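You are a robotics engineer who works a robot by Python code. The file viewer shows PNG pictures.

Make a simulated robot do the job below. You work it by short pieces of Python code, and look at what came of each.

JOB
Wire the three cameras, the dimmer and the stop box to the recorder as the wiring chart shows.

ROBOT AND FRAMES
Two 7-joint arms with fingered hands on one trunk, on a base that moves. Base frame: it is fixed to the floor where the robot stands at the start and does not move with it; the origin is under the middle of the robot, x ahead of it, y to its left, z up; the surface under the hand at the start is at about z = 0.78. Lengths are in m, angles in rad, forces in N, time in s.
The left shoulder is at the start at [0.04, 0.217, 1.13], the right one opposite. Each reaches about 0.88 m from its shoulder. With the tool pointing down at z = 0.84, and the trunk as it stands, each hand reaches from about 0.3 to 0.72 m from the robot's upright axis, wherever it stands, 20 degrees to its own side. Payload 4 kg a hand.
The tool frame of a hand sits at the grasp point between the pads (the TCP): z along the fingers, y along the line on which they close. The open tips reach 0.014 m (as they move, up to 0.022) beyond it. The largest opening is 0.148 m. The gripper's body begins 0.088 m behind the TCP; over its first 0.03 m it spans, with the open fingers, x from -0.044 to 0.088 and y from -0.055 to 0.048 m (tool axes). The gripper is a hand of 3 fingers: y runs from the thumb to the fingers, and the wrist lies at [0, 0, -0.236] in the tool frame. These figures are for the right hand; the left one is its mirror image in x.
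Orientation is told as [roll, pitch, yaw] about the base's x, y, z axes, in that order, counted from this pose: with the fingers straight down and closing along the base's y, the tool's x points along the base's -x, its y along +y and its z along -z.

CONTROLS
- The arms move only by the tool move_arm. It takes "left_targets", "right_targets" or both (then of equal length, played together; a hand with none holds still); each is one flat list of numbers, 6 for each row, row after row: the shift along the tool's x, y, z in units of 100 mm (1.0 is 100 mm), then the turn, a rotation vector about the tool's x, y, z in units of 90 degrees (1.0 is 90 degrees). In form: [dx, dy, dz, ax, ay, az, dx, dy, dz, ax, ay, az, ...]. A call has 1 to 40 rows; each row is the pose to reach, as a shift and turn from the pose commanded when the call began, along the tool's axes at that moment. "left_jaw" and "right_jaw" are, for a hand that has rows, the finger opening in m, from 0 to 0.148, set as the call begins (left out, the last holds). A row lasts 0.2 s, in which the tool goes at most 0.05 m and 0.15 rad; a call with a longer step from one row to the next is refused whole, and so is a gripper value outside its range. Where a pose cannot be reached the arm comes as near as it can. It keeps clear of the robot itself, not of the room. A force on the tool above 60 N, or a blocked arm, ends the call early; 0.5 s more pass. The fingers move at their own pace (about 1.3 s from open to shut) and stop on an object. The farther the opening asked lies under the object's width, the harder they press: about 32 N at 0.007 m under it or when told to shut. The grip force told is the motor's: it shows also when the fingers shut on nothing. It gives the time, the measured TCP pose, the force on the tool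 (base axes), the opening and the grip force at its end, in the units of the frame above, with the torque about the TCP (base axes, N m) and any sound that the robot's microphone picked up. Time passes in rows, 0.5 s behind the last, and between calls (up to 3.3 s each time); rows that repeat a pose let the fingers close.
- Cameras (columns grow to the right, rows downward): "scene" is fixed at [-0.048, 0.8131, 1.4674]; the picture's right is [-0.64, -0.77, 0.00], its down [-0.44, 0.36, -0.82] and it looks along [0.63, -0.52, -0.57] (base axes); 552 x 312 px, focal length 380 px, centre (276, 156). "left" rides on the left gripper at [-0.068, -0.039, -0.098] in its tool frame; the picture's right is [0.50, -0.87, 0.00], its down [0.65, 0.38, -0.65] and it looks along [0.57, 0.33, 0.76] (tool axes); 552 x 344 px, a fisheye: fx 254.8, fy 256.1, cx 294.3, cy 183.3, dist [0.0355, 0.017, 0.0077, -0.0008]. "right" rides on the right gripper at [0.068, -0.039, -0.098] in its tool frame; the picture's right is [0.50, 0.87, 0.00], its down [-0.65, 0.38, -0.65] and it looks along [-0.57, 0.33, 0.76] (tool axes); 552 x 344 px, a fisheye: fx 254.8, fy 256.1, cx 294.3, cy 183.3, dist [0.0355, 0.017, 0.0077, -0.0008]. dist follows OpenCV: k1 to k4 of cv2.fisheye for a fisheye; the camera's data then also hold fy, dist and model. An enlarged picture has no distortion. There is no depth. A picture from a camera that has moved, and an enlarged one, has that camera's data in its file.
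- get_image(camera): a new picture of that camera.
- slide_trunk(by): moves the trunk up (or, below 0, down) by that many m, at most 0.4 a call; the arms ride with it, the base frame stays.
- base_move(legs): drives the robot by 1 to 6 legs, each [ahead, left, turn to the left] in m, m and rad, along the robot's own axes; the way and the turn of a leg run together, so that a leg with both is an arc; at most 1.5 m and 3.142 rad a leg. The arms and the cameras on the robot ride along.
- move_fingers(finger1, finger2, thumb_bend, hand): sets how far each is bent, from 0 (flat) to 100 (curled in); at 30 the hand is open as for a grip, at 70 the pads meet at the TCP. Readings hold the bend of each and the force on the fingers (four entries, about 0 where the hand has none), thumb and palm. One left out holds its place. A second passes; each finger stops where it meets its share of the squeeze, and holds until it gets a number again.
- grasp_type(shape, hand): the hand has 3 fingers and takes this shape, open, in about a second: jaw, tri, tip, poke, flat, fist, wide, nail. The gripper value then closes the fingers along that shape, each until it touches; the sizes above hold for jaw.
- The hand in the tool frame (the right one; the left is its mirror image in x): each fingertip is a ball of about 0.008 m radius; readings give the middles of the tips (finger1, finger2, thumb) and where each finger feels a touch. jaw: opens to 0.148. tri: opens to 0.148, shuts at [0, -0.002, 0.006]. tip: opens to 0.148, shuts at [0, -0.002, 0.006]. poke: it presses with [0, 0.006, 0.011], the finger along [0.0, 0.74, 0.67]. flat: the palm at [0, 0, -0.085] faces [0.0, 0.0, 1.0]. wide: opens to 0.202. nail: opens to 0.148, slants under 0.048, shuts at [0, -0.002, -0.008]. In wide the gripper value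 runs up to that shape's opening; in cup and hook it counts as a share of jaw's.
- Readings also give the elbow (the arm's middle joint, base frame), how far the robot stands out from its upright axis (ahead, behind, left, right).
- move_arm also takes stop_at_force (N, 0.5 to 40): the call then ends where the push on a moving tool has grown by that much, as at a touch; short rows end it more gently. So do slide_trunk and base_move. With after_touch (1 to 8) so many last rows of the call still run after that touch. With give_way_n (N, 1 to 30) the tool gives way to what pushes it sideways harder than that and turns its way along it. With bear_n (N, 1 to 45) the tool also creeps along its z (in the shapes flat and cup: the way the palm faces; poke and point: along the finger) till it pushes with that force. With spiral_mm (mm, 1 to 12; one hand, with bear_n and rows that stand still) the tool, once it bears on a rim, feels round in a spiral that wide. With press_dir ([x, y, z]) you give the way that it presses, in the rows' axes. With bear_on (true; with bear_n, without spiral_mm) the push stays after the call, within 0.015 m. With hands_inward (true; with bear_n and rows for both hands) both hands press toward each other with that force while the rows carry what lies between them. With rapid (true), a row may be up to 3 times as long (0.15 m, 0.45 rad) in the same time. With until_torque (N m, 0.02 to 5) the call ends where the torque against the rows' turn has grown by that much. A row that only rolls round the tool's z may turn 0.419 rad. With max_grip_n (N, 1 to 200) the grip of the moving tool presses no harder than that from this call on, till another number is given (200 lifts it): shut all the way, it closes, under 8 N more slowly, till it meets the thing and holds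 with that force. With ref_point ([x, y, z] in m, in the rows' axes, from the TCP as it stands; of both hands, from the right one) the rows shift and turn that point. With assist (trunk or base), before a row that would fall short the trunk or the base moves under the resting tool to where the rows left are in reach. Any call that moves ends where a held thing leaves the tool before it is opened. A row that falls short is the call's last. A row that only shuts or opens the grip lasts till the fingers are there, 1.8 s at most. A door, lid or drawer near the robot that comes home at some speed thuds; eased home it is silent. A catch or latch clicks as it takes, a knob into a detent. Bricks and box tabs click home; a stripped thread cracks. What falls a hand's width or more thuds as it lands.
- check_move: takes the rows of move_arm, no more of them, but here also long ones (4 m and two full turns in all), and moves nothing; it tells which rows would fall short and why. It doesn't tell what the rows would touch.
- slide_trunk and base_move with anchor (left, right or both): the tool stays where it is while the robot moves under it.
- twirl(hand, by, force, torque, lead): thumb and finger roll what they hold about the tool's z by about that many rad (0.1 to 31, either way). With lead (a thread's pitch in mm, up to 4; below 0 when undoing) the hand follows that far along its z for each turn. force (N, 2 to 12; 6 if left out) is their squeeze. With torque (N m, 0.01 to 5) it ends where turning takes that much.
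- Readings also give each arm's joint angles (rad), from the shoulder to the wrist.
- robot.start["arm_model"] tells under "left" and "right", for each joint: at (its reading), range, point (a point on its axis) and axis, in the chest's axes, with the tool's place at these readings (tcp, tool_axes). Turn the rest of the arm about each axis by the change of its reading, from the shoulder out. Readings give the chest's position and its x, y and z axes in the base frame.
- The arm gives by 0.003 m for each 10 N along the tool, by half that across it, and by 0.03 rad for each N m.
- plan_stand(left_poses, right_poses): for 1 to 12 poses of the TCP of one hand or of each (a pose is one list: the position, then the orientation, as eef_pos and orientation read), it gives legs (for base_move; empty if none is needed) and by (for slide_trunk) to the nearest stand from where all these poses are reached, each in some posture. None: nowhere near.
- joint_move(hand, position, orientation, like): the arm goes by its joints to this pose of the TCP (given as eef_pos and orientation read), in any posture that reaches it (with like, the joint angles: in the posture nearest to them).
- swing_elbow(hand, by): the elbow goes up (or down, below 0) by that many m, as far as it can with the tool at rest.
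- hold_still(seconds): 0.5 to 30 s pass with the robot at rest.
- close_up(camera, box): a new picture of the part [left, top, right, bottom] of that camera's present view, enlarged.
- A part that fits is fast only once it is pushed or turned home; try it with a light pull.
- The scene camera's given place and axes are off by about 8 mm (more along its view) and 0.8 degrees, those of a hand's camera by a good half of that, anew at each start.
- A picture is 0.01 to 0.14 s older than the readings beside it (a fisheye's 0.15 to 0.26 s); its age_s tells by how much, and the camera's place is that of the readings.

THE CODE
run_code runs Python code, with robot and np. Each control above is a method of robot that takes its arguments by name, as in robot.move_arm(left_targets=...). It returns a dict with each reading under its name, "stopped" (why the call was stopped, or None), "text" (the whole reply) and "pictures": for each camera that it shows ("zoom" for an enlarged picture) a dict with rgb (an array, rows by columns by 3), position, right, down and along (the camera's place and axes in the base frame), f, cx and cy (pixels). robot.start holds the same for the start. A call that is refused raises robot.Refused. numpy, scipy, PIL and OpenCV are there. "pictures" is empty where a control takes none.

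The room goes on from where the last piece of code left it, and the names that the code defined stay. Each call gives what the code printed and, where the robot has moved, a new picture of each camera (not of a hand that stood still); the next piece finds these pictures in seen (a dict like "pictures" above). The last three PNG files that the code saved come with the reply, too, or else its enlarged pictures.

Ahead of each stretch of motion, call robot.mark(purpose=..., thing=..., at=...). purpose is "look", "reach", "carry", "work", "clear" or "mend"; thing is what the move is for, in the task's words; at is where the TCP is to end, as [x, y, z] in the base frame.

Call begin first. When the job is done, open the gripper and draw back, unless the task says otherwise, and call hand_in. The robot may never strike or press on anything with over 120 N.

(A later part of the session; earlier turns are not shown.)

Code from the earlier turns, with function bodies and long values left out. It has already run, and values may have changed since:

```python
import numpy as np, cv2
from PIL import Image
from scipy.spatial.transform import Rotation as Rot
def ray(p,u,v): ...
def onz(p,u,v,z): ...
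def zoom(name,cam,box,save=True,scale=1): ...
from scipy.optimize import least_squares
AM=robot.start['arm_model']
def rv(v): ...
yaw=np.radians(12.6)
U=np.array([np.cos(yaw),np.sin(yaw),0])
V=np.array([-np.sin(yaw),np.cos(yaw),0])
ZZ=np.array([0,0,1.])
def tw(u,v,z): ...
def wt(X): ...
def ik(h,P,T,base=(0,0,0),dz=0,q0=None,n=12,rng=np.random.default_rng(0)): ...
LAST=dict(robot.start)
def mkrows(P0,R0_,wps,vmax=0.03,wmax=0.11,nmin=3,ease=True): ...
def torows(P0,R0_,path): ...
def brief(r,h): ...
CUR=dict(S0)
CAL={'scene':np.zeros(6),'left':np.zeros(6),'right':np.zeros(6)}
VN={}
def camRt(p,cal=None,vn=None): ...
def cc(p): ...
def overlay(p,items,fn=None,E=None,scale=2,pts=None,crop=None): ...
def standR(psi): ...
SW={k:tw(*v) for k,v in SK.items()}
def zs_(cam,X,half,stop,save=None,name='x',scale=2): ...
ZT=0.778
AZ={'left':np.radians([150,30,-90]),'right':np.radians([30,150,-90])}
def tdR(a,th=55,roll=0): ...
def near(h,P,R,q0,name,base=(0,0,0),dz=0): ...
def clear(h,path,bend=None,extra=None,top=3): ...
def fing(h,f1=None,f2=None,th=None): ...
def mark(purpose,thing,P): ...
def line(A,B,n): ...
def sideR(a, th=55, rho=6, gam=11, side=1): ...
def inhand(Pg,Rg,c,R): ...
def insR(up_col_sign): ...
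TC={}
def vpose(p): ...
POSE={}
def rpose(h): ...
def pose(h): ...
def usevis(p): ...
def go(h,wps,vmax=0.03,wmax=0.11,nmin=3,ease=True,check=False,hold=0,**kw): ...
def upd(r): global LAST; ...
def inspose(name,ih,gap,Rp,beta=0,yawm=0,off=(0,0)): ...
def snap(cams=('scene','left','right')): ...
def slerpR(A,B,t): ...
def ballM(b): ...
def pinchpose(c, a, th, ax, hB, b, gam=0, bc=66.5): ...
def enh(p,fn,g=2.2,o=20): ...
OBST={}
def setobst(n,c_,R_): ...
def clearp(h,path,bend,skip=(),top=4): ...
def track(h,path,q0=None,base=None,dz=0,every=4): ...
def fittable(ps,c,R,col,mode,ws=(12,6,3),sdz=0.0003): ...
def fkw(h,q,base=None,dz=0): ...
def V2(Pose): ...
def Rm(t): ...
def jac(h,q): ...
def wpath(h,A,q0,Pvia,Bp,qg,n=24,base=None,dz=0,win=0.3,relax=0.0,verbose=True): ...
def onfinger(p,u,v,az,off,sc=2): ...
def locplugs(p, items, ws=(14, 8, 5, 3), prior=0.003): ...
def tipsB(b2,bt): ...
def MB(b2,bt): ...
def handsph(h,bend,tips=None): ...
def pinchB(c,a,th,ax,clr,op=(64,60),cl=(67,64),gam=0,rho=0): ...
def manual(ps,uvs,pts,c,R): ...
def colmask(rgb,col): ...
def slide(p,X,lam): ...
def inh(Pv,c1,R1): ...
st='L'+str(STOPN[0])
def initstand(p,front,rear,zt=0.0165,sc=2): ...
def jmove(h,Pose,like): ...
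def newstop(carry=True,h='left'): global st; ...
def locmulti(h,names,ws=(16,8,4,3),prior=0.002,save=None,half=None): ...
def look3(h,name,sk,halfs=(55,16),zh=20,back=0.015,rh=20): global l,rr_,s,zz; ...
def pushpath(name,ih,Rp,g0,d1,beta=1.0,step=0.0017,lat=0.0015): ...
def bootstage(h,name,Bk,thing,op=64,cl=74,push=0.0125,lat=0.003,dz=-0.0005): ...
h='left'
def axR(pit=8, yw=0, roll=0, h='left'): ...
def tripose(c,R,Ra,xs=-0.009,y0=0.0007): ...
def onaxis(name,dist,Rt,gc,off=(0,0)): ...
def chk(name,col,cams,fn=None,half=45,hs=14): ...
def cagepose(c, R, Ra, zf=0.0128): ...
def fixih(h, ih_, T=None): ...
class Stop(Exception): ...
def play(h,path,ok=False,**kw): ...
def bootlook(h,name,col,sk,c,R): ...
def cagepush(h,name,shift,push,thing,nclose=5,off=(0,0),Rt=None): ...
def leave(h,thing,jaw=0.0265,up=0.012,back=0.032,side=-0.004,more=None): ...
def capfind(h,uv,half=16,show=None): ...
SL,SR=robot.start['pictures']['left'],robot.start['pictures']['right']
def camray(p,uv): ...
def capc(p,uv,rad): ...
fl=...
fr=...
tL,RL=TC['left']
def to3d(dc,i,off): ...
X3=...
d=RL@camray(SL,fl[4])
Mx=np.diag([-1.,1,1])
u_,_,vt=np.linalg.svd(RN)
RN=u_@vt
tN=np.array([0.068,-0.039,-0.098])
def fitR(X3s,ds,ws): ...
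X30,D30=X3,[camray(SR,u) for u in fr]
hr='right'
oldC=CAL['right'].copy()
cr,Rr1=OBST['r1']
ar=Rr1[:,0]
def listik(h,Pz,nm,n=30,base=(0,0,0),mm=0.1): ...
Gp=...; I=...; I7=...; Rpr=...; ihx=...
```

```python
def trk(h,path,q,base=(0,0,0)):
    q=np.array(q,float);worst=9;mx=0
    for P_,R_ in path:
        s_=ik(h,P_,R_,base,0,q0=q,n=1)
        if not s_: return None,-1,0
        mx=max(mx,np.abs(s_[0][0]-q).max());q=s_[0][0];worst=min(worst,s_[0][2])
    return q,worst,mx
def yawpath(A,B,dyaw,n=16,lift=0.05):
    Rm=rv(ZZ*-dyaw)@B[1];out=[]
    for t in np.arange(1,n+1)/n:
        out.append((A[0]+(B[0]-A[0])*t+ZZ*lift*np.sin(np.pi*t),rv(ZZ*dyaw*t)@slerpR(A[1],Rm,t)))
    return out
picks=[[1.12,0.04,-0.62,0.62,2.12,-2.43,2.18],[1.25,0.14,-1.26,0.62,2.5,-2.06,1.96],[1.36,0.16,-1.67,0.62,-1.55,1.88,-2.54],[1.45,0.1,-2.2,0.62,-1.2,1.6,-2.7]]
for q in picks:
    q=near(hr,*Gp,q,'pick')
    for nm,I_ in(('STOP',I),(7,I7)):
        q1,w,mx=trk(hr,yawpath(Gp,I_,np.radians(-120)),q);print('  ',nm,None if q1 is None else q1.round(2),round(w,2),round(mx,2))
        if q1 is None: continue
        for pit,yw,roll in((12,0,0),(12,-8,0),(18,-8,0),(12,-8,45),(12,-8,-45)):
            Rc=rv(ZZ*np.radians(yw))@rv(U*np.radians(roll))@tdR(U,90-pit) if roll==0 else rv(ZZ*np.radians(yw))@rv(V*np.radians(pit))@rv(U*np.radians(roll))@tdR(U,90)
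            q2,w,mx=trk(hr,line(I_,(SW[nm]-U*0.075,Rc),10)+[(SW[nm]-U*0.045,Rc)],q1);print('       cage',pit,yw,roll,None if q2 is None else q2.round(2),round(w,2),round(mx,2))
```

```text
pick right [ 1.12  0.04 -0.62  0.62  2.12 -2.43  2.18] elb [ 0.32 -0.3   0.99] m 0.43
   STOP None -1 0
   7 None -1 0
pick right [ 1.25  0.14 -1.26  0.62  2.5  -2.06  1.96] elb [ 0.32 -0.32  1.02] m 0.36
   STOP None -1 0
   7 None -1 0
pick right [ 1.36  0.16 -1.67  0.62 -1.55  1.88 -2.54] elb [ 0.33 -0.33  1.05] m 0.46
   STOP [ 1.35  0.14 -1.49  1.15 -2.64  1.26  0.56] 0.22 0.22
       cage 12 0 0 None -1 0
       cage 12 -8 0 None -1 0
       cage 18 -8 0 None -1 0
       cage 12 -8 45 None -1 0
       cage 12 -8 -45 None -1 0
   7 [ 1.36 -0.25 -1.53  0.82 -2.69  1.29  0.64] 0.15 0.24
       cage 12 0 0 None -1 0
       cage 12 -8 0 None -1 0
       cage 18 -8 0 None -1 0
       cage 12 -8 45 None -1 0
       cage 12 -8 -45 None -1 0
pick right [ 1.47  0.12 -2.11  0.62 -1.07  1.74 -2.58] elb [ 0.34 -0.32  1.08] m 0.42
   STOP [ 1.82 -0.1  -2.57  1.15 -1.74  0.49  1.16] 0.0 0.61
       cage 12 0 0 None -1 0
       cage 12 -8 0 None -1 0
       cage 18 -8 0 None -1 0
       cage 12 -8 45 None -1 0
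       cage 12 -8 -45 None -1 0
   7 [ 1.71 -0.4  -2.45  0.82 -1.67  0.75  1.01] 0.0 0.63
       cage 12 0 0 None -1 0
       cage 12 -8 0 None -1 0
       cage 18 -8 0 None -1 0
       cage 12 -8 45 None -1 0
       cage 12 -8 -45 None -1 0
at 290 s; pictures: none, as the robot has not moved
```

```python
I25=inspose('STOP',ihx,0.03,Rpr,0,off=(0,0.01));Lf=(Gp[0]+ZZ*0.04,Gp[1])
for qb in([1.36,0.16,-1.67,0.62,-1.55,1.88,-2.54],[1.47,0.12,-2.11,0.62,-1.07,1.74,-2.58]):
    pp,qs=wpath(hr,Lf,qb,[tw(0.60,-0.165,0.88)],I25,[1.56,0.11,-1.92,1.15,1.36,-0.98,-1.78],n=24)
    print([wt(R_@ihx[1][:,0]).round(1).tolist() for P_,R_ in pp[1::3]]);clear(hr,pp,[67,67,100])
def revpose(c,a,th,ax,hB,b,bc=67):
    R=tdR(a,th)@rv(ZZ*np.pi);P=np.array([c[0],c[1],0])+a*ax-R@ballM(bc);P[2]=ZT+hB-(R@ballM(b))[2];return P,R
for th in(30,38,45,52):
    Gr=revpose(cr,ar,th,-0.006,0.011,64);ihr=inhand(*Gr,cr,Rr1);print('th',th,(ihr[0]*1000).round(1))
    clearp(hr,[Gr],[64,64,100],top=2);Ir=inspose(7,ihr,-0.005,Rpr,0);clearp(hr,[Ir],[67,67,100],top=1)
print([(n,(c_*1000).round(0).tolist(),r) for n,c_,r in handsph(hr,[67,67,100])])
```

```text
it 3 end err 0.08 turn 213 deg
   3 [ 0.548 -0.168  0.859] [ 0.19  0.93 -0.31] [ 1.02  0.52 -1.13  1.14 -1.16  1.28 -2.49]
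   7 [ 0.57  -0.167  0.873] [0.68 0.71 0.21] [ 0.5   0.42 -0.66  1.41 -0.77  0.65 -2.51]
   11 [ 0.592 -0.166  0.88 ] [0.96 0.13 0.27] [ 0.2  -0.02 -0.34  1.62 -0.56  0.03 -2.52]
   15 [ 0.615 -0.163  0.879] [ 1.   -0.03  0.  ] [ 0.29 -0.04 -0.46  1.73 -0.37 -0.6  -2.53]
   19 [ 0.638 -0.159  0.872] [ 0.93 -0.1  -0.36] [ 0.44 -0.21 -0.36  1.71  0.02 -1.22 -2.55]
   23 [ 0.662 -0.153  0.858] [ 0.62 -0.   -0.79] [ 0.78 -0.37 -0.05  1.37  0.4  -1.85 -2.57]
[[-0.4, 0.9, 0.2], [-0.2, 0.8, 0.5], [0.1, 0.6, 0.8], [0.3, 0.1, 0.9], [0.5, 0.1, 0.9], [0.7, 0.0, 0.7], [0.9, -0.1, 0.5], [1.0, -0.0, 0.2]]
   clearance mm: [('table', np.float64(-34.7), 'wrist', 9), ('stop', np.float64(52.2), 'f1ball', 23), ('button', np.float64(70.1), 'f1ball', 23)]
  it 1 end err 0.03 turn 181 deg
   3 [ 0.548 -0.168  0.859] [ 0.13  0.94 -0.32] [ 1.29  0.52 -1.7   1.05 -0.6   1.22 -2.36]
   7 [ 0.57  -0.167  0.873] [0.53 0.85 0.01] [ 0.99  0.63 -1.41  1.33 -0.14  0.69 -2.2 ]
   11 [ 0.592 -0.166  0.88 ] [0.76 0.65 0.02] [ 0.8   0.61 -1.17  1.56  0.21  0.17 -2.08]
   15 [ 0.615 -0.163  0.879] [ 0.84  0.5  -0.2 ] [ 0.9   0.59 -1.22  1.69  0.28 -0.35 -2.06]
   19 [ 0.638 -0.159  0.872] [ 0.81  0.31 -0.51] [ 1.15  0.49 -1.39  1.67  0.73 -0.88 -1.9 ]
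   23 [ 0.662 -0.153  0.858] [ 0.62 -0.   -0.79] [ 1.35  0.22 -1.49  1.37  1.19 -1.4  -1.74]
[[-0.3, 0.9, 0.3], [0.1, 0.8, 0.6], [0.4, 0.5, 0.8], [0.6, 0.2, 0.8], [0.7, 0.2, 0.7], [0.8, 0.3, 0.6], [0.9, 0.2, 0.4], [1.0, 0.1, 0.1]]
   clearance mm: [('table', np.float64(30.2), 'wrist', 9), ('stop', np.float64(52.2), 'f1ball', 23), ('button', np.float64(70.1), 'f1ball', 23)]
th 30 [-0.  10.6 11.6]
   plugs mm: [('r2', 1.7, 'f1dist', 0), ('r1', 3.1, 'f1ball', 0)]
   clearance mm: [('table', np.float64(2.2), 'f1tip', 0), ('MIDlens', np.float64(91.5), 'wrist', 0), ('MID', np.float64(98.1), 'wrist', 0)]
   plugs mm: [('in6', 6.1, 'f1dip', 0)]
   clearance mm: [('rec', np.float64(14.7), 'f1dist', 0), ('rail', np.float64(36.9), 'f1tip', 0), ('table', np.float64(50.0), 'f1tip', 0)]
th 38 [-0.  10.  11.8]
   plugs mm: [('r2', 1.7, 'f1dist', 0), ('r1', 3.1, 'f2ball', 0)]
   clearance mm: [('table', np.float64(2.5), 'f1tip', 0), ('MIDlens', np.float64(69.4), 'wrist', 0), ('MID', np.float64(76.5), 'wrist', 0)]
   plugs mm: [('in6', 5.8, 'f1dip', 0)]
   clearance mm: [('rec', np.float64(15.1), 'f2tip', 0), ('rail', np.float64(36.8), 'f2tip', 0), ('table', np.float64(50.0), 'f1tip', 0)]
th 45 [-0.   9.5 11.9]
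   plugs mm: [('r2', 1.6, 'f1dist', 0), ('r1', 3.1, 'f2ball', 0)]
   clearance mm: [('table', np.float64(2.8), 'f1tip', 0), ('MIDlens', np.float64(53.8), 'wrist', 0), ('MID', np.float64(58.8), 'wrist', 0)]
   plugs mm: [('in6', 5.4, 'f1dip', 0)]
   clearance mm: [('rec', np.float64(15.0), 'f2tip', 0), ('rail', np.float64(36.7), 'f2tip', 0), ('table', np.float64(50.1), 'f1tip', 0)]
th 52 [-0.   8.9 12. ]
   plugs mm: [('r2', 1.6, 'f1dist', 0), ('r1', 3.1, 'f2ball', 0)]
   clearance mm: [('table', np.float64(1.8), 'thpip', 0), ('RIGHTlens', np.float64(40.7), 'wrist', 0), ('MIDlens', np.float64(44.4), 'wrist', 0)]
   plugs mm: [('in6', 4.8, 'f1dip', 0)]
   clearance mm: [('rec', np.float64(15.0), 'f1tip', 0), ('rail', np.float64(36.8), 'f1tip', 0), ('table', np.float64(50.0), 'f1ball', 0)]
[('f1tip', [14.0, 8.0, 8.0], 0.0075), ('f1dist', [20.0, 11.0, 1.0], 0.0091), ('f1dip', [25.0, 15.0, -7.0], 0.0095), ('f1mid', [32.0, 18.0, -22.0], 0.009), ('f1pip', [38.0, 22.0, -37.0], 0.012), ('f1prox', [36.0, 21.0, -62.0], 0.011), ('f1base', [35.0, 20.0, -96.0], 0.015), ('f2tip', [-14.0, 8.0, 8.0], 0.0075), ('f2dist', [-20.0, 11.0, 1.0], 0.0091), ('f2dip', [-25.0, 15.0, -7.0], 0.0095), ('f2mid', [-32.0, 18.0, -22.0], 0.009), ('f2pip', [-38.0, 22.0, -37.0], 0.012), ('f2prox', [-36.0, 21.0, -62.0], 0.011), ('f2base', [-35.0, 20.0, -96.0], 0.015), ('thtip', [-0.0, 29.0, -34.0], 0.0075), ('thdist', [-0.0, 19.0, -29.0], 0.0091), ('thdip', [-0.0, 9.0, -24.0], 0.0095), ('thmid', [0.0, -8.0, -33.0], 0.009), ('thpip', [0.0, -24.0, -42.0], 0.012), ('thprox', [0.0, -32.0, -65.0], 0.011), ('thbase', [0.0, -40.0, -96.0], 0.015), ('body', [0.0, 0.0, -115.0], 0.046), ('neck', [0.0, 0.0, -160.0], 0.033), ('neck2', [0.0, 0.0, -195.0], 0.04), ('wrist', [0.0, 0.0, -236.0], 0.053), ('cam', [76.0, -43.0, -104.0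], 0.02), ('f1ball', [12.0, 7.0, 6.0], 0.008), ('f2ball', [-12.0, 7.0, 6.0], 0.008), ('thball', [-0.0, 29.0, -38.0], 0.008)]
at 290 s; pictures: none, as the robot has not moved
```

```python
TH=28
Gr=revpose(cr,ar,TH,-0.007,0.0095,64);ihr=inhand(*Gr,cr,Rr1);print(ihr[0]*1000)
Ir=inspose('STOP',ihr,-0.005,Rpr,0);Ir7=inspose(7,ihr,-0.005,Rpr,0)
Hr=(Gr[0]+ZZ*0.035,Gr[1])
qr=np.array(LAST['right_joint angles']);Pr0=rpose(hr)
q1,w,mx=trk(hr,line(Pr0,Hr,14),qr);print('direct',q1,w,mx)
listik(hr,Gr,'pick')
for q in([1.25,0.14,-1.26,0.9,2.3,-2.0,-1.2],[1.5,0.2,-1.7,1.0,-1.6,1.9,0.6]):
    q=near(hr,*Gr,q,'pick')
    for nm,I_ in(('STOP',Ir),(7,Ir7)):
        q1,w,mx=trk(hr,yawpath(Gr,I_,np.radians(-120)),q);print('  ',nm,None if q1 is None else q1.round(2),round(w,2),round(mx,2))
        if q1 is None: continue
        Rc=axR(8,0,h='right');q2,w,mx=trk(hr,line(I_,(SW[nm]-U*0.075,Rc),14)+[(SW[nm]-U*0.045,Rc)],q1);print('       cage',None if q2 is None else q2.round(2),round(w,2),round(mx,2))
cw2,Rw2=OBST['w2'];aw=Rw2[:,0]
def pinchposeR(c,a,th,ax,hB,b,gam=0,bc=67):
    R=sideR(a,th=th,rho=0,gam=gam,side=-1);P=np.array([c[0],c[1],0])+a*ax-R@ballM(bc);P[2]=ZT+hB-(R@ballM(b))[2];return P,R
Gw=pinchposeR(cw2,aw,50,-0.005,0.0112,63,gam=10);listik(hr,Gw,'w2 pick')
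ihw=inhand(*Gw,cw2,Rw2);Iw=inspose('RIGHT',ihw,-0.005,insR(1),2);print(wt(Iw[1][:,0]),wt(Iw[1][:,2]));listik(hr,Iw,'RIGHT');listik(hr,(SW['RIGHT']-U*0.045,axR(7,0,h='right')),'cage RIGHT')
```

```text
[-0.     12.3224 10.6888]
direct [ 1.4028  0.2353 -1.5662  0.8773 -1.7616  1.8251  0.8418] 0.6366880772578991 0.16861937481063038
pick 14
    [ 1.12  0.13 -0.87  0.81  2.1  -2.24 -0.97] [ 0.31 -0.32  0.99] 0.53
    [ 1.24  0.19 -1.25  0.81  2.29 -1.97 -1.1 ] [ 0.32 -0.34  1.02] 0.57
    [ 1.13  0.14 -0.91  0.81 -2.58  2.21  0.6 ] [ 0.31 -0.32  0.99] 0.28
    [ 1.28  0.2  -1.37  0.81 -2.    1.9   0.77] [ 0.32 -0.34  1.03] 0.6
    [ 1.44  0.2  -1.84  0.81 -1.46  1.64  0.81] [ 0.33 -0.34  1.07] 0.6
    [ 1.57  0.13 -2.27  0.81 -0.97  1.47  0.74] [ 0.34 -0.33  1.11] 0.3
pick right [ 1.24  0.19 -1.27  0.81  2.3  -1.97 -1.11] elb [ 0.32 -0.34  1.02] m 0.56
   STOP [ 1.4   0.08 -1.54  0.99  1.47 -1.33  1.14] 0.48 0.16
       cage [ 0.56  0.08 -0.76  1.43 -0.35 -0.73  2.72] 0.28 0.16
   7 [ 1.41 -0.35 -1.58  0.58  1.47 -1.31  1.17] 0.06 0.22
       cage [ 0.61 -0.23 -0.92  1.18 -0.61 -0.89  3.  ] 0.0 0.25
pick right [ 1.39  0.21 -1.68  0.81 -1.64  1.72  0.82] elb [ 0.33 -0.35  1.06] m 0.61
   STOP None -1 0
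   7 None -1 0
w2 pick 0
[0.2079 0.     0.9781] [ 0.7493 -0.6428 -0.1593]
RIGHT 12
    [ 0.65 -0.17 -0.11  1.04 -1.   -0.83  2.81] [ 0.24 -0.21  0.86] 0.2
    [ 0.91  0.21 -1.11  1.04 -0.16 -1.4  -2.84] [ 0.27 -0.33  0.92] 0.16
    [ 1.16  0.25 -1.68  1.04  0.27 -1.54 -2.48] [ 0.3  -0.35  0.98] 0.52
    [ 1.44  0.1  -2.42  1.04  0.76 -1.51 -2.06] [ 0.33 -0.32  1.06] 0.15
    [ 0.76  0.09 -0.7   1.04  1.98  1.21 -0.64] [ 0.25 -0.3   0.88] 0.49
cage RIGHT 21
    [ 0.51  0.07  0.11  1.28  0.97 -0.59  0.93] [ 0.18 -0.29  0.83] 0.47
    [ 0.64  0.49 -0.68  1.28 -0.07 -0.26  2.52] [ 0.16 -0.42  0.88] 0.49
    [ 0.87  0.63 -1.19  1.28 -0.63 -0.43 -2.75] [ 0.18 -0.46  0.94] 0.25
    [ 1.07  0.66 -1.58  1.28 -0.67 -0.6  -2.36] [ 0.2  -0.48  0.98] 0.65
    [ 1.36  0.59 -2.16  1.28 -0.54 -0.87 -1.91] [ 0.24 -0.47  1.05] 0.41
    [ 0.71  0.55 -0.85  1.28  2.63  0.3  -0.34] [ 0.17 -0.44  0.9 ] 0.23
    [ 1.04  0.66 -1.54  1.28  2.18  0.58  0.45] [ 0.2  -0.48  0.98] 0.69
    [ 1.24  0.64 -1.91  1.28  2.14  0.75  0.66] [ 0.22 -0.48  1.02] 0.66
    [ 1.43 -0.29  2.33  1.28  2.76  1.48  1.9 ] [ 0.35 -0.22  1.06] 0.1
at 290 s; pictures: none, as the robot has not moved
```

```python
qh=near(hr,*Hr,[1.24,0.19,-1.27,0.81,2.3,-1.97,-1.11],'hover')
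jp=[fkw(hr,qr+(qh-qr)*t) for t in np.linspace(0,1,21)]
for P_,R_ in jp[::2]: print(wt(P_).round(3),wt(R_[:,2]).round(2))
clear(hr,jp,[64,64,64],top=4)
print('turn',np.degrees(sum(np.linalg.norm(Rot.from_matrix(a_[1].T@b_[1]).as_rotvec()) for a_,b_ in zip(jp,jp[1:]))))
for th in(35,42):
    Gw=pinchposeR(cw2,aw,th,-0.005,0.0112,63,gam=8);listik(hr,Gw,'w2 pick R th%d'%th,mm=0.03)
    ihw=inhand(*Gw,cw2,Rw2);Iw=inspose('RIGHT',ihw,-0.005,insR(1),2);clear(hr,[Iw],[67,67,100]);listik(hr,Iw,'RIGHT')
```

```text
hover right [ 1.3   0.22 -1.28  0.88  2.37 -2.01 -1.02] elb [ 0.32 -0.35  1.04] m 0.49
[ 0.434 -0.11   1.062] [ 0.  0. -1.]
[ 0.429 -0.027  1.071] [-0.12  0.4  -0.91]
[0.442 0.046 1.124] [-0.16  0.77 -0.61]
[0.497 0.08  1.201] [-0.03  0.98 -0.2 ]
[0.591 0.057 1.256] [0.29 0.95 0.13]
[ 0.696 -0.013  1.248] [0.66 0.72 0.21]
[ 0.768 -0.097  1.167] [ 0.9   0.44 -0.01]
[ 0.776 -0.161  1.042] [ 0.88  0.25 -0.41]
[ 0.72  -0.188  0.923] [ 0.6   0.21 -0.77]
[ 0.626 -0.186  0.848] [ 0.18  0.29 -0.94]
[ 0.532 -0.177  0.824] [-0.23  0.41 -0.88]
   clearance mm: [('MID', np.float64(5.7), 'thdip', 16), ('chart', np.float64(12.1), 'thtip', 12), ('button', np.float64(15.4), 'f2tip', 16), ('stop', np.float64(15.6), 'f2dist', 17)]
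turn 298.8044933760435
w2 pick R th35 0
   clearance mm: [('MIDlens', np.float64(0.4), 'cam', 0), ('RIGHTlens', np.float64(12.2), 'f1dist', 0), ('MID', np.float64(12.9), 'cam', 0)]
RIGHT 10
    [ 0.89 -0.24 -0.13  0.51 -1.28 -1.17 -2.85] [ 0.3  -0.2   0.93] 0.15
    [ 1.01 -0.07 -1.11  0.51 -0.24 -1.49 -2.61] [ 0.31 -0.24  0.95] 0.34
    [ 1.23 -0.08 -2.13  0.51  0.73 -1.56 -2.28] [ 0.33 -0.25  1.  ] 0.33
    [ 0.89 -0.23 -0.17  0.51  1.26  1.19 -0.36] [ 0.3  -0.2   0.93] 0.17
    [ 0.96 -0.1  -0.84  0.51  1.82  1.42 -0.36] [ 0.3  -0.23  0.94] 0.3
    [ 1.12 -0.04 -1.6   0.51  2.45  1.57 -0.23] [ 0.32 -0.25  0.97] 0.36
w2 pick R th42 0
   clearance mm: [('RIGHTlens', np.float64(12.3), 'f1dist', 0), ('RIGHT', np.float64(13.6), 'f1tip', 0), ('table', np.float64(14.2), 'f2pip', 0)]
RIGHT 10
    [ 0.89  0.05 -0.93  0.82 -0.38 -1.41 -2.81] [ 0.28 -0.28  0.91] 0.2
    [ 1.05  0.12 -1.42  0.82  0.07 -1.57 -2.54] [ 0.3  -0.31  0.95] 0.46
    [ 1.24  0.09 -1.95  0.82  0.53 -1.63 -2.27] [ 0.32 -0.31  1.  ] 0.5
    [ 0.76 -0.13 -0.33  0.82  1.56  1.11 -0.53] [ 0.26 -0.23  0.89] 0.27
    [ 0.83 -0.01 -0.69  0.82  1.8   1.3  -0.51] [ 0.27 -0.26  0.9 ] 0.39
at 290 s; pictures: none, as the robot has not moved
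```

```python
snap()
S0={**CUR['scene'],'cam':'scene'}
z=zoom('x','scene',[330,0,552,200],save=False);z['cam']='scene';Image.fromarray(cv2.resize(z['rgb'],None,fx=2,fy=2,interpolation=cv2.INTER_CUBIC)).save('a.png');zN=z;print(z['rgb'].shape)
ims=[]
for n_,(u_,v_) in(('y1',(0.424,-0.335)),('y2',(0.383,-0.335))):
    c_=tw(u_,v_,ZT+0.0068);R_=standR(yaw+np.radians(-95));ps=[zs_('scene',c_,12,'S')]
    if n_=='y1': ps.append(zs_('right',c_,20,'R0b'))
    c_,R_,Es=fittable(ps,c_,R_,'y','round',ws=(40,24,14,6,3));setobst(n_,c_,R_)
    ims+=[cv2.resize(overlay(p,[(c_,R_,'y')],None,E),(450,450)) for p,E in zip(ps,Es)]
Image.fromarray(np.hstack(ims)).save('b.png')
```

```text
(312, 552, 3)
  table fit uvz [ 0.4193 -0.3353  0.7851] yaw -89.1 dz -0.1 n [91, 192] med 0.86
  table fit uvz [ 0.3802 -0.3305  0.7852] yaw -89.2 dz -0.0 n [136] med 0.66
at 290 s; pictures: a.png, b.png
```

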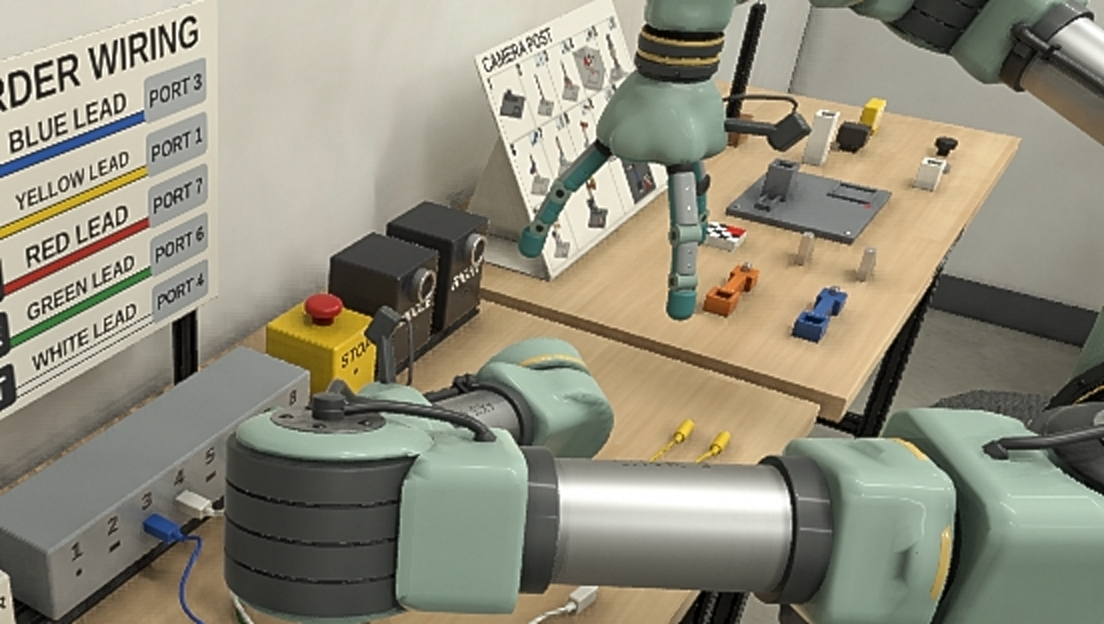

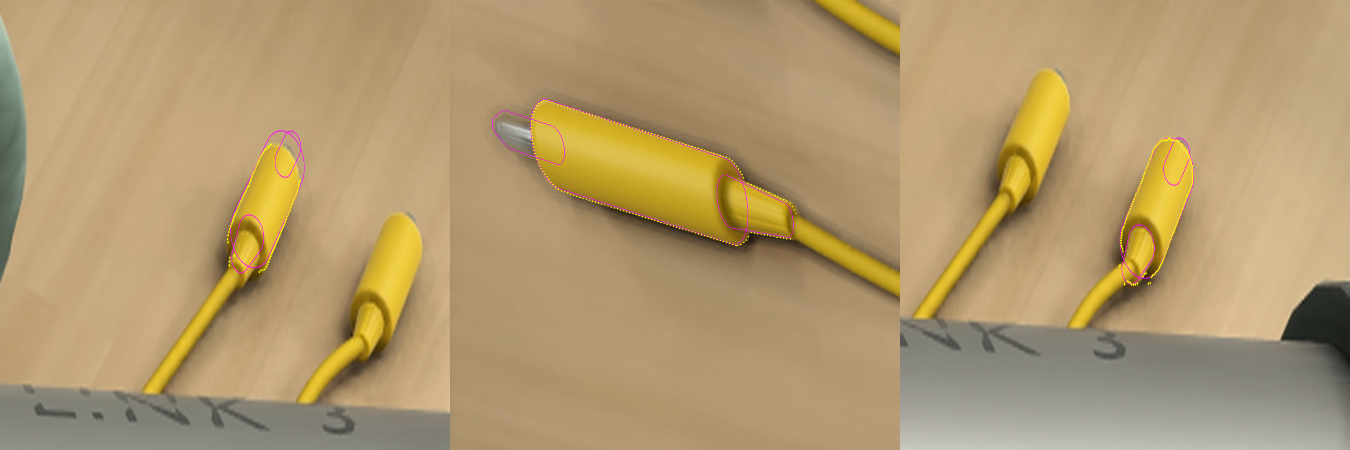

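```python
q_=cc(zN)
for nm,uv in dict(FL=(845,400),FR=(1020,135),BL=(490,290),ours=(820,405),orange=(715,312),blue=(805,340),card=(550,280),card2=(665,195),leg=(870,470)).items(): print(nm,wt(onz(q_,uv[0]/2,uv[1]/2,ZT)).round(3))
def shiftbase(dv): p=V*dv;return (p[0],p[1],0.)
BS=shiftbase(-0.37)
Rpr=standR(yaw)
cy,Ry=OBST['y1'];ay=Ry[:,0]
for nm,f in(('normal',lambda c,a:pinchpose(c,a,38,-0.007,0.0095,64,bc=67)),('rev',lambda c,a:revpose(c,a,28,-0.007,0.0095,64))):
    print('=====',nm)
    G_=f(cy,ay);ih_=inhand(*G_,cy,Ry);listik('left',G_,'y1 pick',n=16);listik('left',inspose('DIM',ih_,-0.005,Rpr),'DIM',n=16)
    G_=f(cr,ar);listik('left',G_,'r1 pick shifted',n=20,base=BS);listik('left',inspose('STOP',ih_,-0.005,Rpr),'STOP shifted',n=16,base=BS)
```

```text
FL [ 0.301 -0.513  0.778]
FR [ 0.305 -1.625  0.778]
BL [ 0.748 -0.525  0.778]
ours [ 0.321 -0.485  0.778]
orange [ 0.492 -0.64   0.778]
blue [ 0.379 -0.631  0.778]
card [ 0.699 -0.6    0.778]
card2 [ 0.69  -0.986  0.778]
leg [ 0.243 -0.383  0.778]
===== normal
y1 pick 6
    [ 0.82 -0.13 -0.97  1.43  1.24 -1.57 -2.87] [0.34 0.07 0.9 ] 0.13
    [ 1.14 -0.   -1.45  1.43  1.38 -1.12 -2.74] [0.41 0.09 0.98] 0.26
    [ 0.93 -0.06 -1.14  1.43 -2.65  1.42 -0.48] [0.37 0.08 0.92] 0.21
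    [ 1.37 -0.01 -1.78  1.43 -2.11  0.81  0.05] [0.43 0.09 1.05] 0.39
DIM 10
    [ 0.51  0.74  0.08  1.54  1.14 -1.75 -2.47] [0.3  0.41 0.91] 0.53
    [ 1.19 -0.04  1.38  1.54 -0.02 -1.78  2.51] [0.43 0.14 1.  ] 0.37
    [ 0.76  1.16 -0.74  1.54  1.28 -1.23 -2.24] [0.29 0.49 1.03] 0.76
    [ 0.55  0.99 -0.31  1.54 -2.75  1.47 -0.03] [0.29 0.46 0.97] 0.11
    [ 0.83  1.19 -0.86  1.54 -2.5   1.18  0.28] [0.29 0.49 1.04] 0.36
    [ 1.45  1.25 -1.73  1.54 -2.31  0.89  0.56] [0.31 0.5  1.11] 0.56
    [ 1.72  1.22 -2.11  1.54 -2.24  0.76  0.68] [0.31 0.49 1.14] 0.46
    [ 1.94  1.15 -2.46  1.54 -2.17  0.61  0.83] [0.33 0.48 1.17] 0.1
    [ 1.8   0.11  2.23  1.54  1.84  1.03 -2.07] [0.45 0.18 1.19] 0.34
r1 pick shifted 7
    [ 1.32  0.56 -1.61  1.34  2.56 -2.72  1.15] [ 0.44 -0.08  1.05] 0.14
    [ 1.56  0.5  -2.08  1.34  2.44 -2.16  0.74] [ 0.45 -0.1   1.11] 0.42
    [ 1.55  0.51 -2.05  1.34 -2.24  2.19  2.37] [ 0.45 -0.1   1.11] 0.52
STOP shifted 8
    [ 0.61  0.39 -0.05  1.71  0.93 -2.04 -2.19] [ 0.33 -0.09  0.87] 0.79
    [ 0.78  0.79 -0.65  1.71  1.12 -1.72 -1.84] [0.35 0.02 0.96] 0.8
    [ 1.01  0.92 -1.04  1.71  1.16 -1.52 -1.72] [0.36 0.05 1.01] 0.8
    [ 0.63  0.15  0.22  1.71  2.44  2.1  -0.75] [ 0.33 -0.16  0.86] 0.43
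===== rev
y1 pick 6
    [ 0.74 -0.29 -0.76  1.35  1.18 -1.95  0.29] [0.3  0.02 0.89] 0.11
    [ 0.98 -0.12 -1.16  1.35  1.39 -1.61  0.41] [0.37 0.06 0.94] 0.28
    [ 0.97 -0.13 -1.14  1.35 -2.73  1.63  2.57] [0.37 0.06 0.94] 0.13
DIM 11
    [ 0.61  0.75 -0.    1.44  1.27 -1.96  0.76] [0.32 0.4  0.93] 0.91
    [ 1.01  0.08  1.03  1.44  0.23 -2.08 -0.17] [0.41 0.18 0.95] 0.48
    [ 0.77  1.06 -0.61  1.44  1.44 -1.53  0.86] [0.31 0.47 1.01] 1.07
    [ 1.31  1.2  -1.47  1.44  1.55 -1.16  0.89] [0.32 0.49 1.09] 1.07
    [ 1.57  0.01  1.86  1.44 -0.73 -1.36 -1.  ] [0.45 0.15 1.12] 0.41
    [-1.03  2.24  0.24  1.44  1.89 -0.42  0.74] [0.36 0.43 1.23] 0.12
    [1.04 0.07 1.07 1.44 1.94 2.05 1.55] [0.41 0.18 0.96] 0.47
r1 pick shifted 4
    [ 1.54  0.6  -1.97  1.44 -2.19  2.01 -0.64] [ 0.44 -0.06  1.11] 0.59
    [ 1.71  0.5  -2.31  1.44 -1.84  1.7  -0.53] [ 0.45 -0.09  1.16] 0.26
STOP shifted 10
    [ 0.69  0.23  0.14  1.61  0.95 -2.33  0.91] [ 0.35 -0.14  0.88] 0.53
    [ 0.99  0.85 -0.92  1.61  1.37 -1.71  1.35] [0.37 0.03 1.  ] 0.9
    [ 1.26  0.93 -1.37  1.61  1.41 -1.47  1.4 ] [0.38 0.05 1.06] 0.9
    [ 1.75  0.87 -2.15  1.61  1.46 -1.03  1.47] [0.4  0.03 1.16] 0.41
    [ 0.82 -0.11  0.59  1.61  1.98  2.21  1.93] [ 0.36 -0.26  0.9 ] 0.29
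    [ 1.85 -0.24  2.33  1.61  1.67  0.8   1.57] [ 0.42 -0.31  1.21] 0.16
at 290 s; pictures: none, as the robot has not moved
```

```python
c2y,R2y=OBST['y2'];setobst('y1',cy+V*0.002,Ry);cy,Ry=OBST['y1']
for th,b in((28,64),(28,65),(33,64),(33,65),(38,65)):
    G_=pinchpose(cy,ay,th,-0.007,0.0095,b,bc=66.5);ih_=inhand(*G_,cy,Ry);print(th,b);clearp(h,[G_],[b,b,100],top=2);clear(h,[inspose('DIM',ih_,-0.006,Rpr)],[67,67,100],top=1)
TH=32
Gp=pinchpose(cy,ay,TH,-0.007,0.0095,64.5,bc=66.5);ihy=inhand(*Gp,cy,Ry)
Hv=(Gp[0]+ZZ*0.03+np.cross(ZZ,ay)*0.0,Gp[1])
P0,R0_=pose(h)
vias=[(tw(0.54,-0.02,0.925),slerpR(R0_,Hv[1],0.35)),(tw(0.46,-0.22,0.89),slerpR(R0_,Hv[1],0.8))]
pathL=mkrows(P0,R0_,vias+[Hv],vmax=0.034,wmax=0.12);n=len(pathL)
Pr,Rr=rpose('right');Park=(tw(0.25,-0.50,1.08),Rr)
pathR=mkrows(Pr,Rr,[Park],vmax=0.038);pathR=pathR+[pathR[-1]]*(n-len(pathR));print(n,len(pathR))
print(robot.check_move(left_targets=torows(P0,R0_,pathL),right_targets=torows(Pr,Rr,pathR))['text'])
q1=track(h,pathL);clearp(h,pathL,[64,64,64])
Lf=(Gp[0]+ZZ*0.05,Gp[1]);Id=inspose('DIM',ihy,0.02,Rpr)
pc=[(tw(0.44,-0.05,0.93),slerpR(Gp[1],Id[1],0.3)),(tw(0.53,0.24,0.92),slerpR(Gp[1],Id[1],0.75)),Id]
print(robot.check_move(left_targets=torows(P0,R0_,vias+[Hv,Gp,Lf]+pc))['text'])
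```

```text
28 64
   plugs mm: [('y2', -2.8, 'f2dip', 0), ('y1', 3.1, 'f1ball', 0)]
   clearance mm: [('table', np.float64(-0.5), 'f1tip', 0), ('MIDlens', np.float64(193.9), 'cam', 0), ('RIGHTlens', np.float64(199.9), 'cam', 0)]
   clearance mm: [('dim', np.float64(9.1), 'thpip', 0)]
28 65
   plugs mm: [('y2', -2.7, 'f2dip', 0), ('y1', 1.4, 'f1ball', 0)]
   clearance mm: [('table', np.float64(-0.6), 'f1tip', 0), ('MIDlens', np.float64(193.9), 'cam', 0), ('RIGHTlens', np.float64(199.9), 'cam', 0)]
   clearance mm: [('dim', np.float64(9.0), 'thpip', 0)]
33 64
   plugs mm: [('y2', -3.0, 'f2dip', 0), ('y1', 3.1, 'f2ball', 0)]
   clearance mm: [('table', np.float64(-0.5), 'f1tip', 0), ('MIDlens', np.float64(193.0), 'cam', 0), ('RIGHTlens', np.float64(203.0), 'cam', 0)]
   clearance mm: [('dim', np.float64(14.0), 'thpip', 0)]
33 65
   plugs mm: [('y2', -2.8, 'f2dip', 0), ('y1', 1.4, 'f2ball', 0)]
   clearance mm: [('table', np.float64(-0.6), 'f1tip', 0), ('MIDlens', np.float64(193.0), 'cam', 0), ('RIGHTlens', np.float64(203.0), 'cam', 0)]
   clearance mm: [('dim', np.float64(13.8), 'thpip', 0)]
38 65
   plugs mm: [('y2', -2.8, 'f2dip', 0), ('y1', 1.4, 'f2ball', 0)]
   clearance mm: [('table', np.float64(-0.6), 'f1tip', 0), ('MIDlens', np.float64(192.6), 'cam', 0), ('MID', np.float64(205.7), 'cam', 0)]
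   clearance mm: [('dim', np.float64(16.6), 'f1ball', 0)]
19 19
every row is in reach
left fingertips at the last pose, as now bent (base frame): [[0.497, -0.215, 0.817], [0.462, -0.224, 0.816], [0.486, -0.246, 0.833]]
right fingertips at the last pose, as now bent (base frame): [[0.287, -0.388, 1.075], [0.429, -0.388, 1.075], [0.357, -0.511, 1.075]]
    3 [ 1.67  0.74 -1.87  2.28  1.23 -1.86 -2.2 ] elb [0.42 0.35 1.15] m 0.23 dq 0.08
    7 [ 1.66  0.49 -1.75  2.14  1.45 -1.71 -2.2 ] elb [0.45 0.27 1.16] m 0.38 dq 0.06
    11 [ 1.55  0.28 -1.62  1.9   1.55 -1.49 -2.33] elb [0.46 0.19 1.12] m 0.61 dq 0.07
    15 [ 1.38  0.06 -1.54  1.58  1.56 -1.3  -2.53] elb [0.44 0.11 1.06] m 0.46 dq 0.09
    18 [ 1.29 -0.05 -1.52  1.41  1.54 -1.21 -2.66] elb [0.42 0.07 1.03] m 0.34 dq 0.03
   plugs mm: [('y1', 17.8, 'f1tip', 18), ('y2', 18.1, 'f2tip', 18), ('r2', 81.9, 'f1tip', 13), ('r1', 95.1, 'f1tip', 12)]
   clearance mm: [('table', np.float64(29.3), 'f1tip', 18), ('rec', np.float64(115.7), 'f1tip', 0), ('rail', np.float64(163.7), 'f2tip', 0)]
left hand would fall short: row 2, 3, 4, 5, 6 (row 2: the arm would meet the other arm; short by 0.197 m and 0.471 rad; another posture of the arm reaches the last pose; with assist the robot looks for a place from which the rows are in reach)
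left fingertips at the last pose, as now bent (base frame): [[0.553, 0.546, 0.839], [0.561, 0.511, 0.838], [0.584, 0.535, 0.855]]
at 290 s; pictures: scene
```

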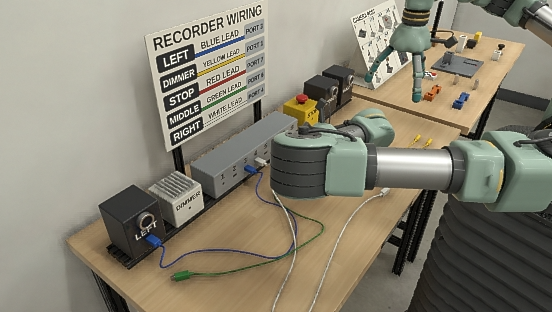

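```python
mark('reach','yellow plug',Gp[0])
r=upd(robot.move_arm(left_targets=torows(P0,R0_,pathL),right_targets=torows(Pr,Rr,pathR),left_jaw=0.0225));brief(r,'left');brief(r,'right');POSE.pop('left',None);POSE.pop('right',None)
assert r['stopped'] is None
newstop(False,h)
lw=zs_(h,cy,60,st,name='l')
overlay(enh(lw,None,1.4,5),[(cy,Ry,'y'),(*OBST['y2'],'y')],'a')
```

```text
t 295.4 stopped None | uvz [ 0.4156 -0.3317  0.8262] F(uvz) [ 0.3  0.8 -0.2] T [0.01 0.02 0.01] w 0.0232 gf 0.0
   q [1.318, -0.04, -1.541, 1.442, 1.546, -1.206, -2.634] elb [0.421 0.075 1.036] bend [64.0, 64.0, 64.0] ff [0.0, 0.1, 0.0, 0.0, 0.0, 0.1] tips [[-0.0175, 0.0104, 0.0055], [0.0159, 0.0105, 0.0053], [0.001, -0.0194, 0.0062]]
   > left joints allow a turn about the tool's z of: [0.349, -5.585]
   > right joints allow a turn about the tool's z of: [1.92, -4.363]
t 295.4 stopped None | uvz [ 0.2477 -0.4993  1.08  ] F(uvz) [0.8 0.5 0.7] T [-0.    0.04 -0.03] w 0.1477 gf 0.0
   q [2.351, 1.3, -1.848, 1.929, -2.21, 2.525, 1.236] elb [-0.002 -0.578  1.211] bend [30.0, 30.0, 30.0] ff [0.0, 0.0, 0.1, 0.1, 0.0, 0.0] tips [[0.0707, 0.0413, 0.0065], [-0.0711, 0.0403, 0.0065], [-0.0001, -0.0819, 0.0061]]
   > left joints allow a turn about the tool's z of: [0.349, -5.585]
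   > right joints allow a turn about the tool's z of: [1.92, -4.363]
at 295 s; pictures: scene, right, left, a.png
```

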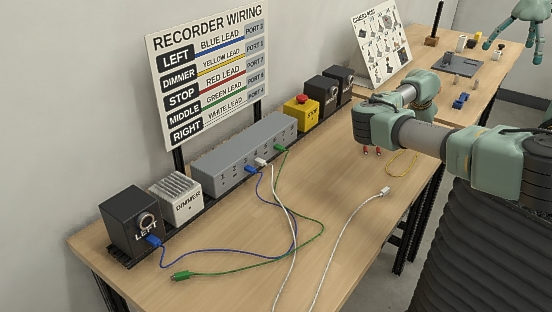

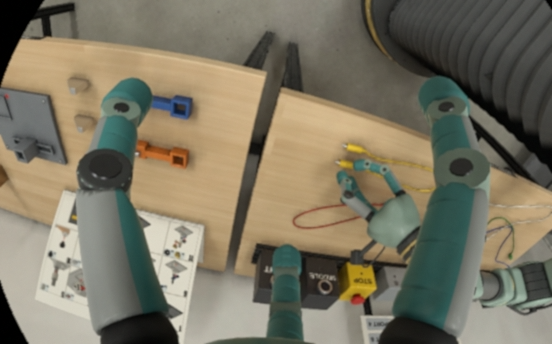

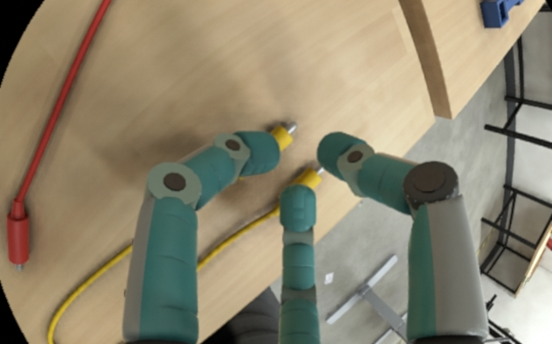

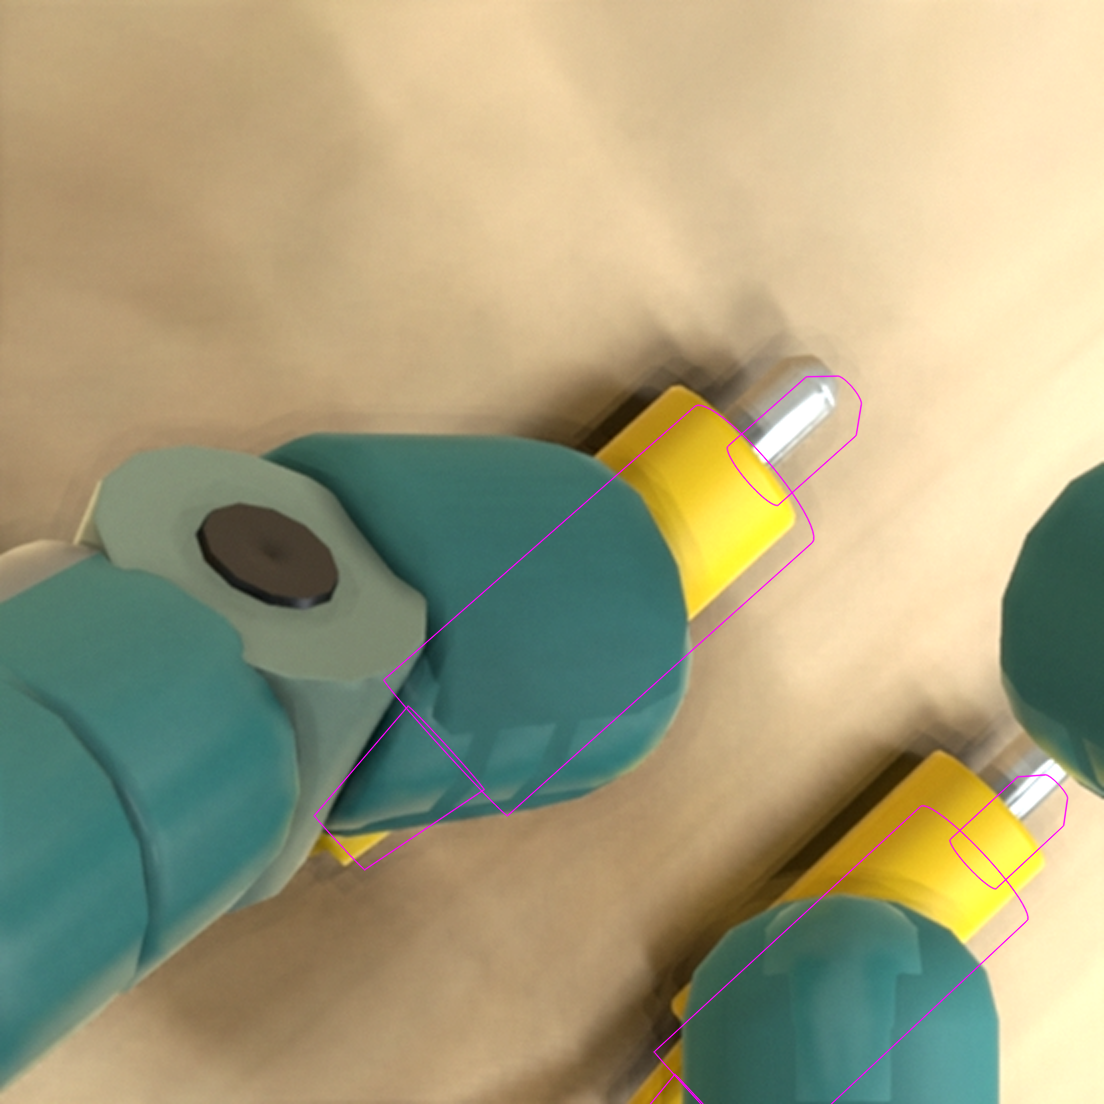

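```python
o,C=camRt(lw);VN[st][:3]+=C.T@(-ZZ*0.001)
cy,Ry,Es=fittable([lw],cy,Ry,'y','round',ws=(24,12,6,3));setobst('y1',cy,Ry);ay=Ry[:,0]
c_,R_,E2=fittable([lw],*OBST['y2'],'y','round',ws=(36,24,12,6,3));setobst('y2',c_,R_)
overlay(enh(lw,None,1.4,5),[(cy,Ry,'y'),(c_,R_,'y')],'a',Es[0]+E2[0])
usevis(lw)
Gp=pinchpose(cy,ay,TH,-0.007,0.0075,64.3,bc=66.5);print(wt(Gp[0]),wt(pose(h)[0]))
clearp(h,[Gp],[64.3,64.3,100],top=2)
```

```text
table fit uvz [ 0.4217 -0.3326  0.7852] yaw -87.5 dz 0.0 n [64] med 0.19
  table fit uvz [ 0.3858 -0.3335  0.7852] yaw -99.6 dz 0.0 n [60] med 1.56
  visual-read tcp mm [ 0.9  2.1 -2. ] [0.11 0.12 0.09]
[ 0.4215 -0.3287  0.7961] [ 0.4165 -0.3296  0.8242]
   plugs mm: [('y2', -5.4, 'f2dist', 0), ('y1', 2.6, 'f1ball', 0)]
   clearance mm: [('table', np.float64(-2.5), 'f1tip', 0), ('MIDlens', np.float64(191.2), 'cam', 0), ('RIGHTlens', np.float64(201.6), 'cam', 0)]
at 295 s; pictures: a.png
```

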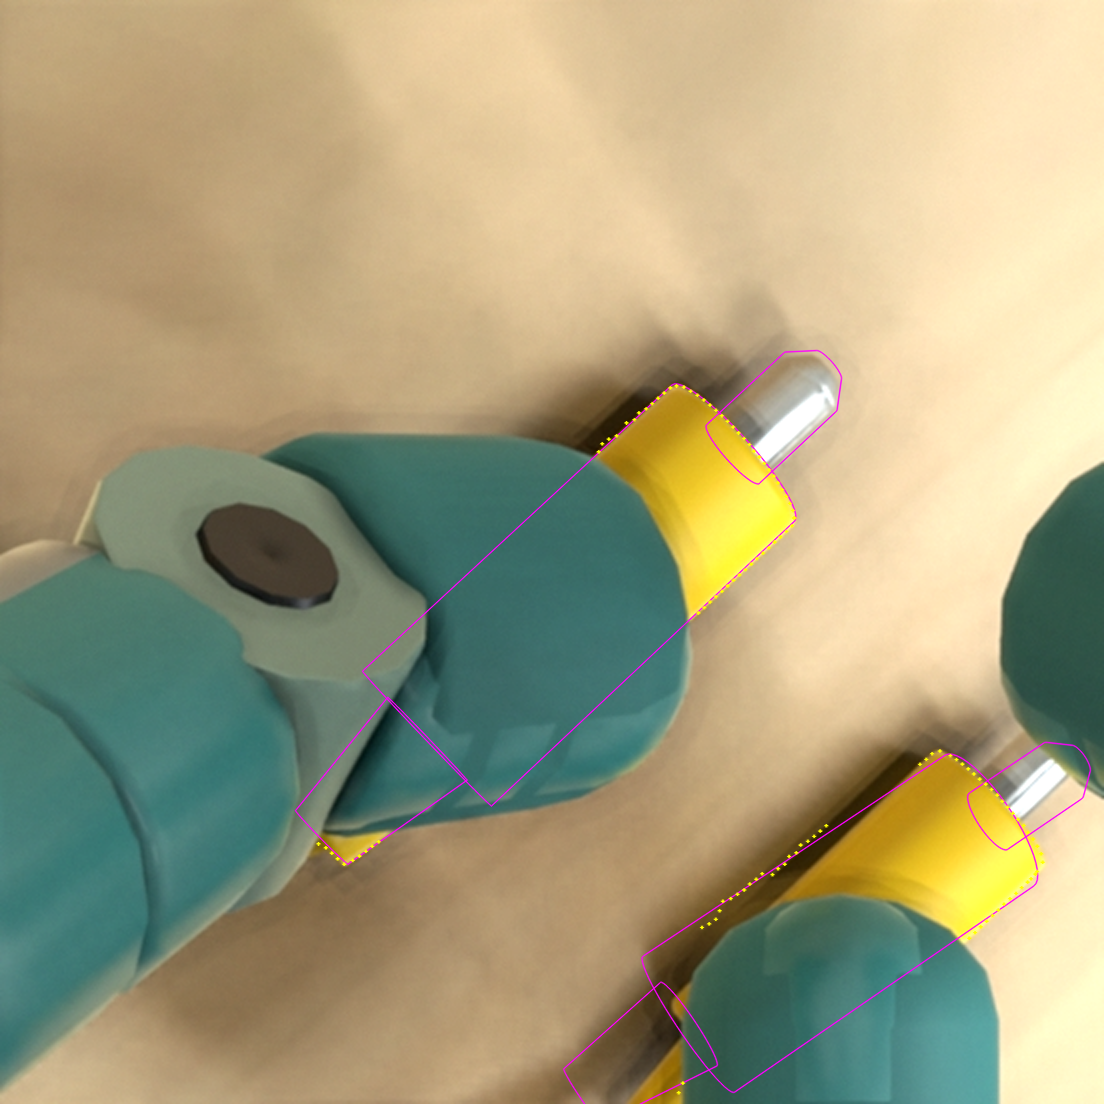

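```python
setobst('y2',tw(0.3825,-0.333,0.7852),standR(yaw+np.radians(-88)))
Gp=pinchpose(cy+U*0.0005,ay,TH,-0.0085,0.0078,64.3,bc=66.5)
mark('reach','yellow plug',Gp[0])
Pk=pose(h);fing(h,None,None,100);POSE[h]=(LAST['clock'],Pk)
r=go(h,[(Gp[0]+ZZ*0.016,Gp[1]),Gp],vmax=0.009);print(LAST[h+'_touch'])
newstop(True,h)
lw=zs_(h,cy,70,st,name='l')
E=locplugs(lw,[(cy,Ry,'y')],ws=(20,10,5,3))
overlay(enh(lw,None,1.4,5),[(cy,Ry,'y'),(*OBST['y2'],'y')],'a',E)
Pv=vpose(lw);print(wt(Pv[0]),wt(Gp[0]));inh(Pv,cy,Ry);
```

```text
t 296.8 stopped None | uvz [ 0.4157 -0.3317  0.8262] F(uvz) [-0.1  0.3  0.3] T [ 0.01 -0.02  0.01] w 0.0379 gf 0.0
   q [1.318, -0.04, -1.541, 1.442, 1.546, -1.206, -2.634] elb [0.421 0.075 1.036] bend [64.0, 64.0, 100.0] ff [0.1, 0.0, 0.0, 0.1, 0.0, 0.1] tips [[-0.0175, 0.0104, 0.0055], [0.0159, 0.0105, 0.0053], [-0.0001, 0.0274, -0.0414]]
t 298.1 stopped None | uvz [ 0.421  -0.3291  0.799 ] F(uvz) [-0.5  1.   1.8] T [ 0.02 -0.03  0.01] w 0.0361 gf 1.0
   q [1.265, -0.038, -1.557, 1.41, 1.485, -1.166, -2.635] elb [0.415 0.075 1.019] bend [64.0, 64.0, 100.0] ff [0.8, 1.2, 0.1, 0.1, 0.0, 0.0] tips [[-0.016, 0.0094, 0.0047], [0.0163, 0.009, 0.0056], [-0.0001, 0.0295, -0.0387]]
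   > left joints allow a turn about the tool's z of: [0.349, -5.76]
   err mm(uvz) [-0.2  0.1  0.7] deg [0.14 0.31 0.06] rows 4
[[-0.012, 0.0117, 0.0146], [0.0131, 0.0121, 0.0152], None]
  cam shift [ 0.76  1.21 -0.77] med 0.46 [164]
[ 0.4215 -0.3272  0.7968] [ 0.4219 -0.3272  0.7964]
  in hand mm [ 0.1  1.6 12.7] axis [ 0.001 -0.848  0.53 ] thick [1.    0.003 0.003]
  touch [array([ -7.6,  -7. , -12. ]), array([-7.6, -7.6, 13.1]), None] tips [array([-10.9,   2.6, -16.1]), array([-10.1,   2.2,  16.2]), array([-50.9,  28.8,  -0.2])]
at 298 s; pictures: scene, left, a.png
```

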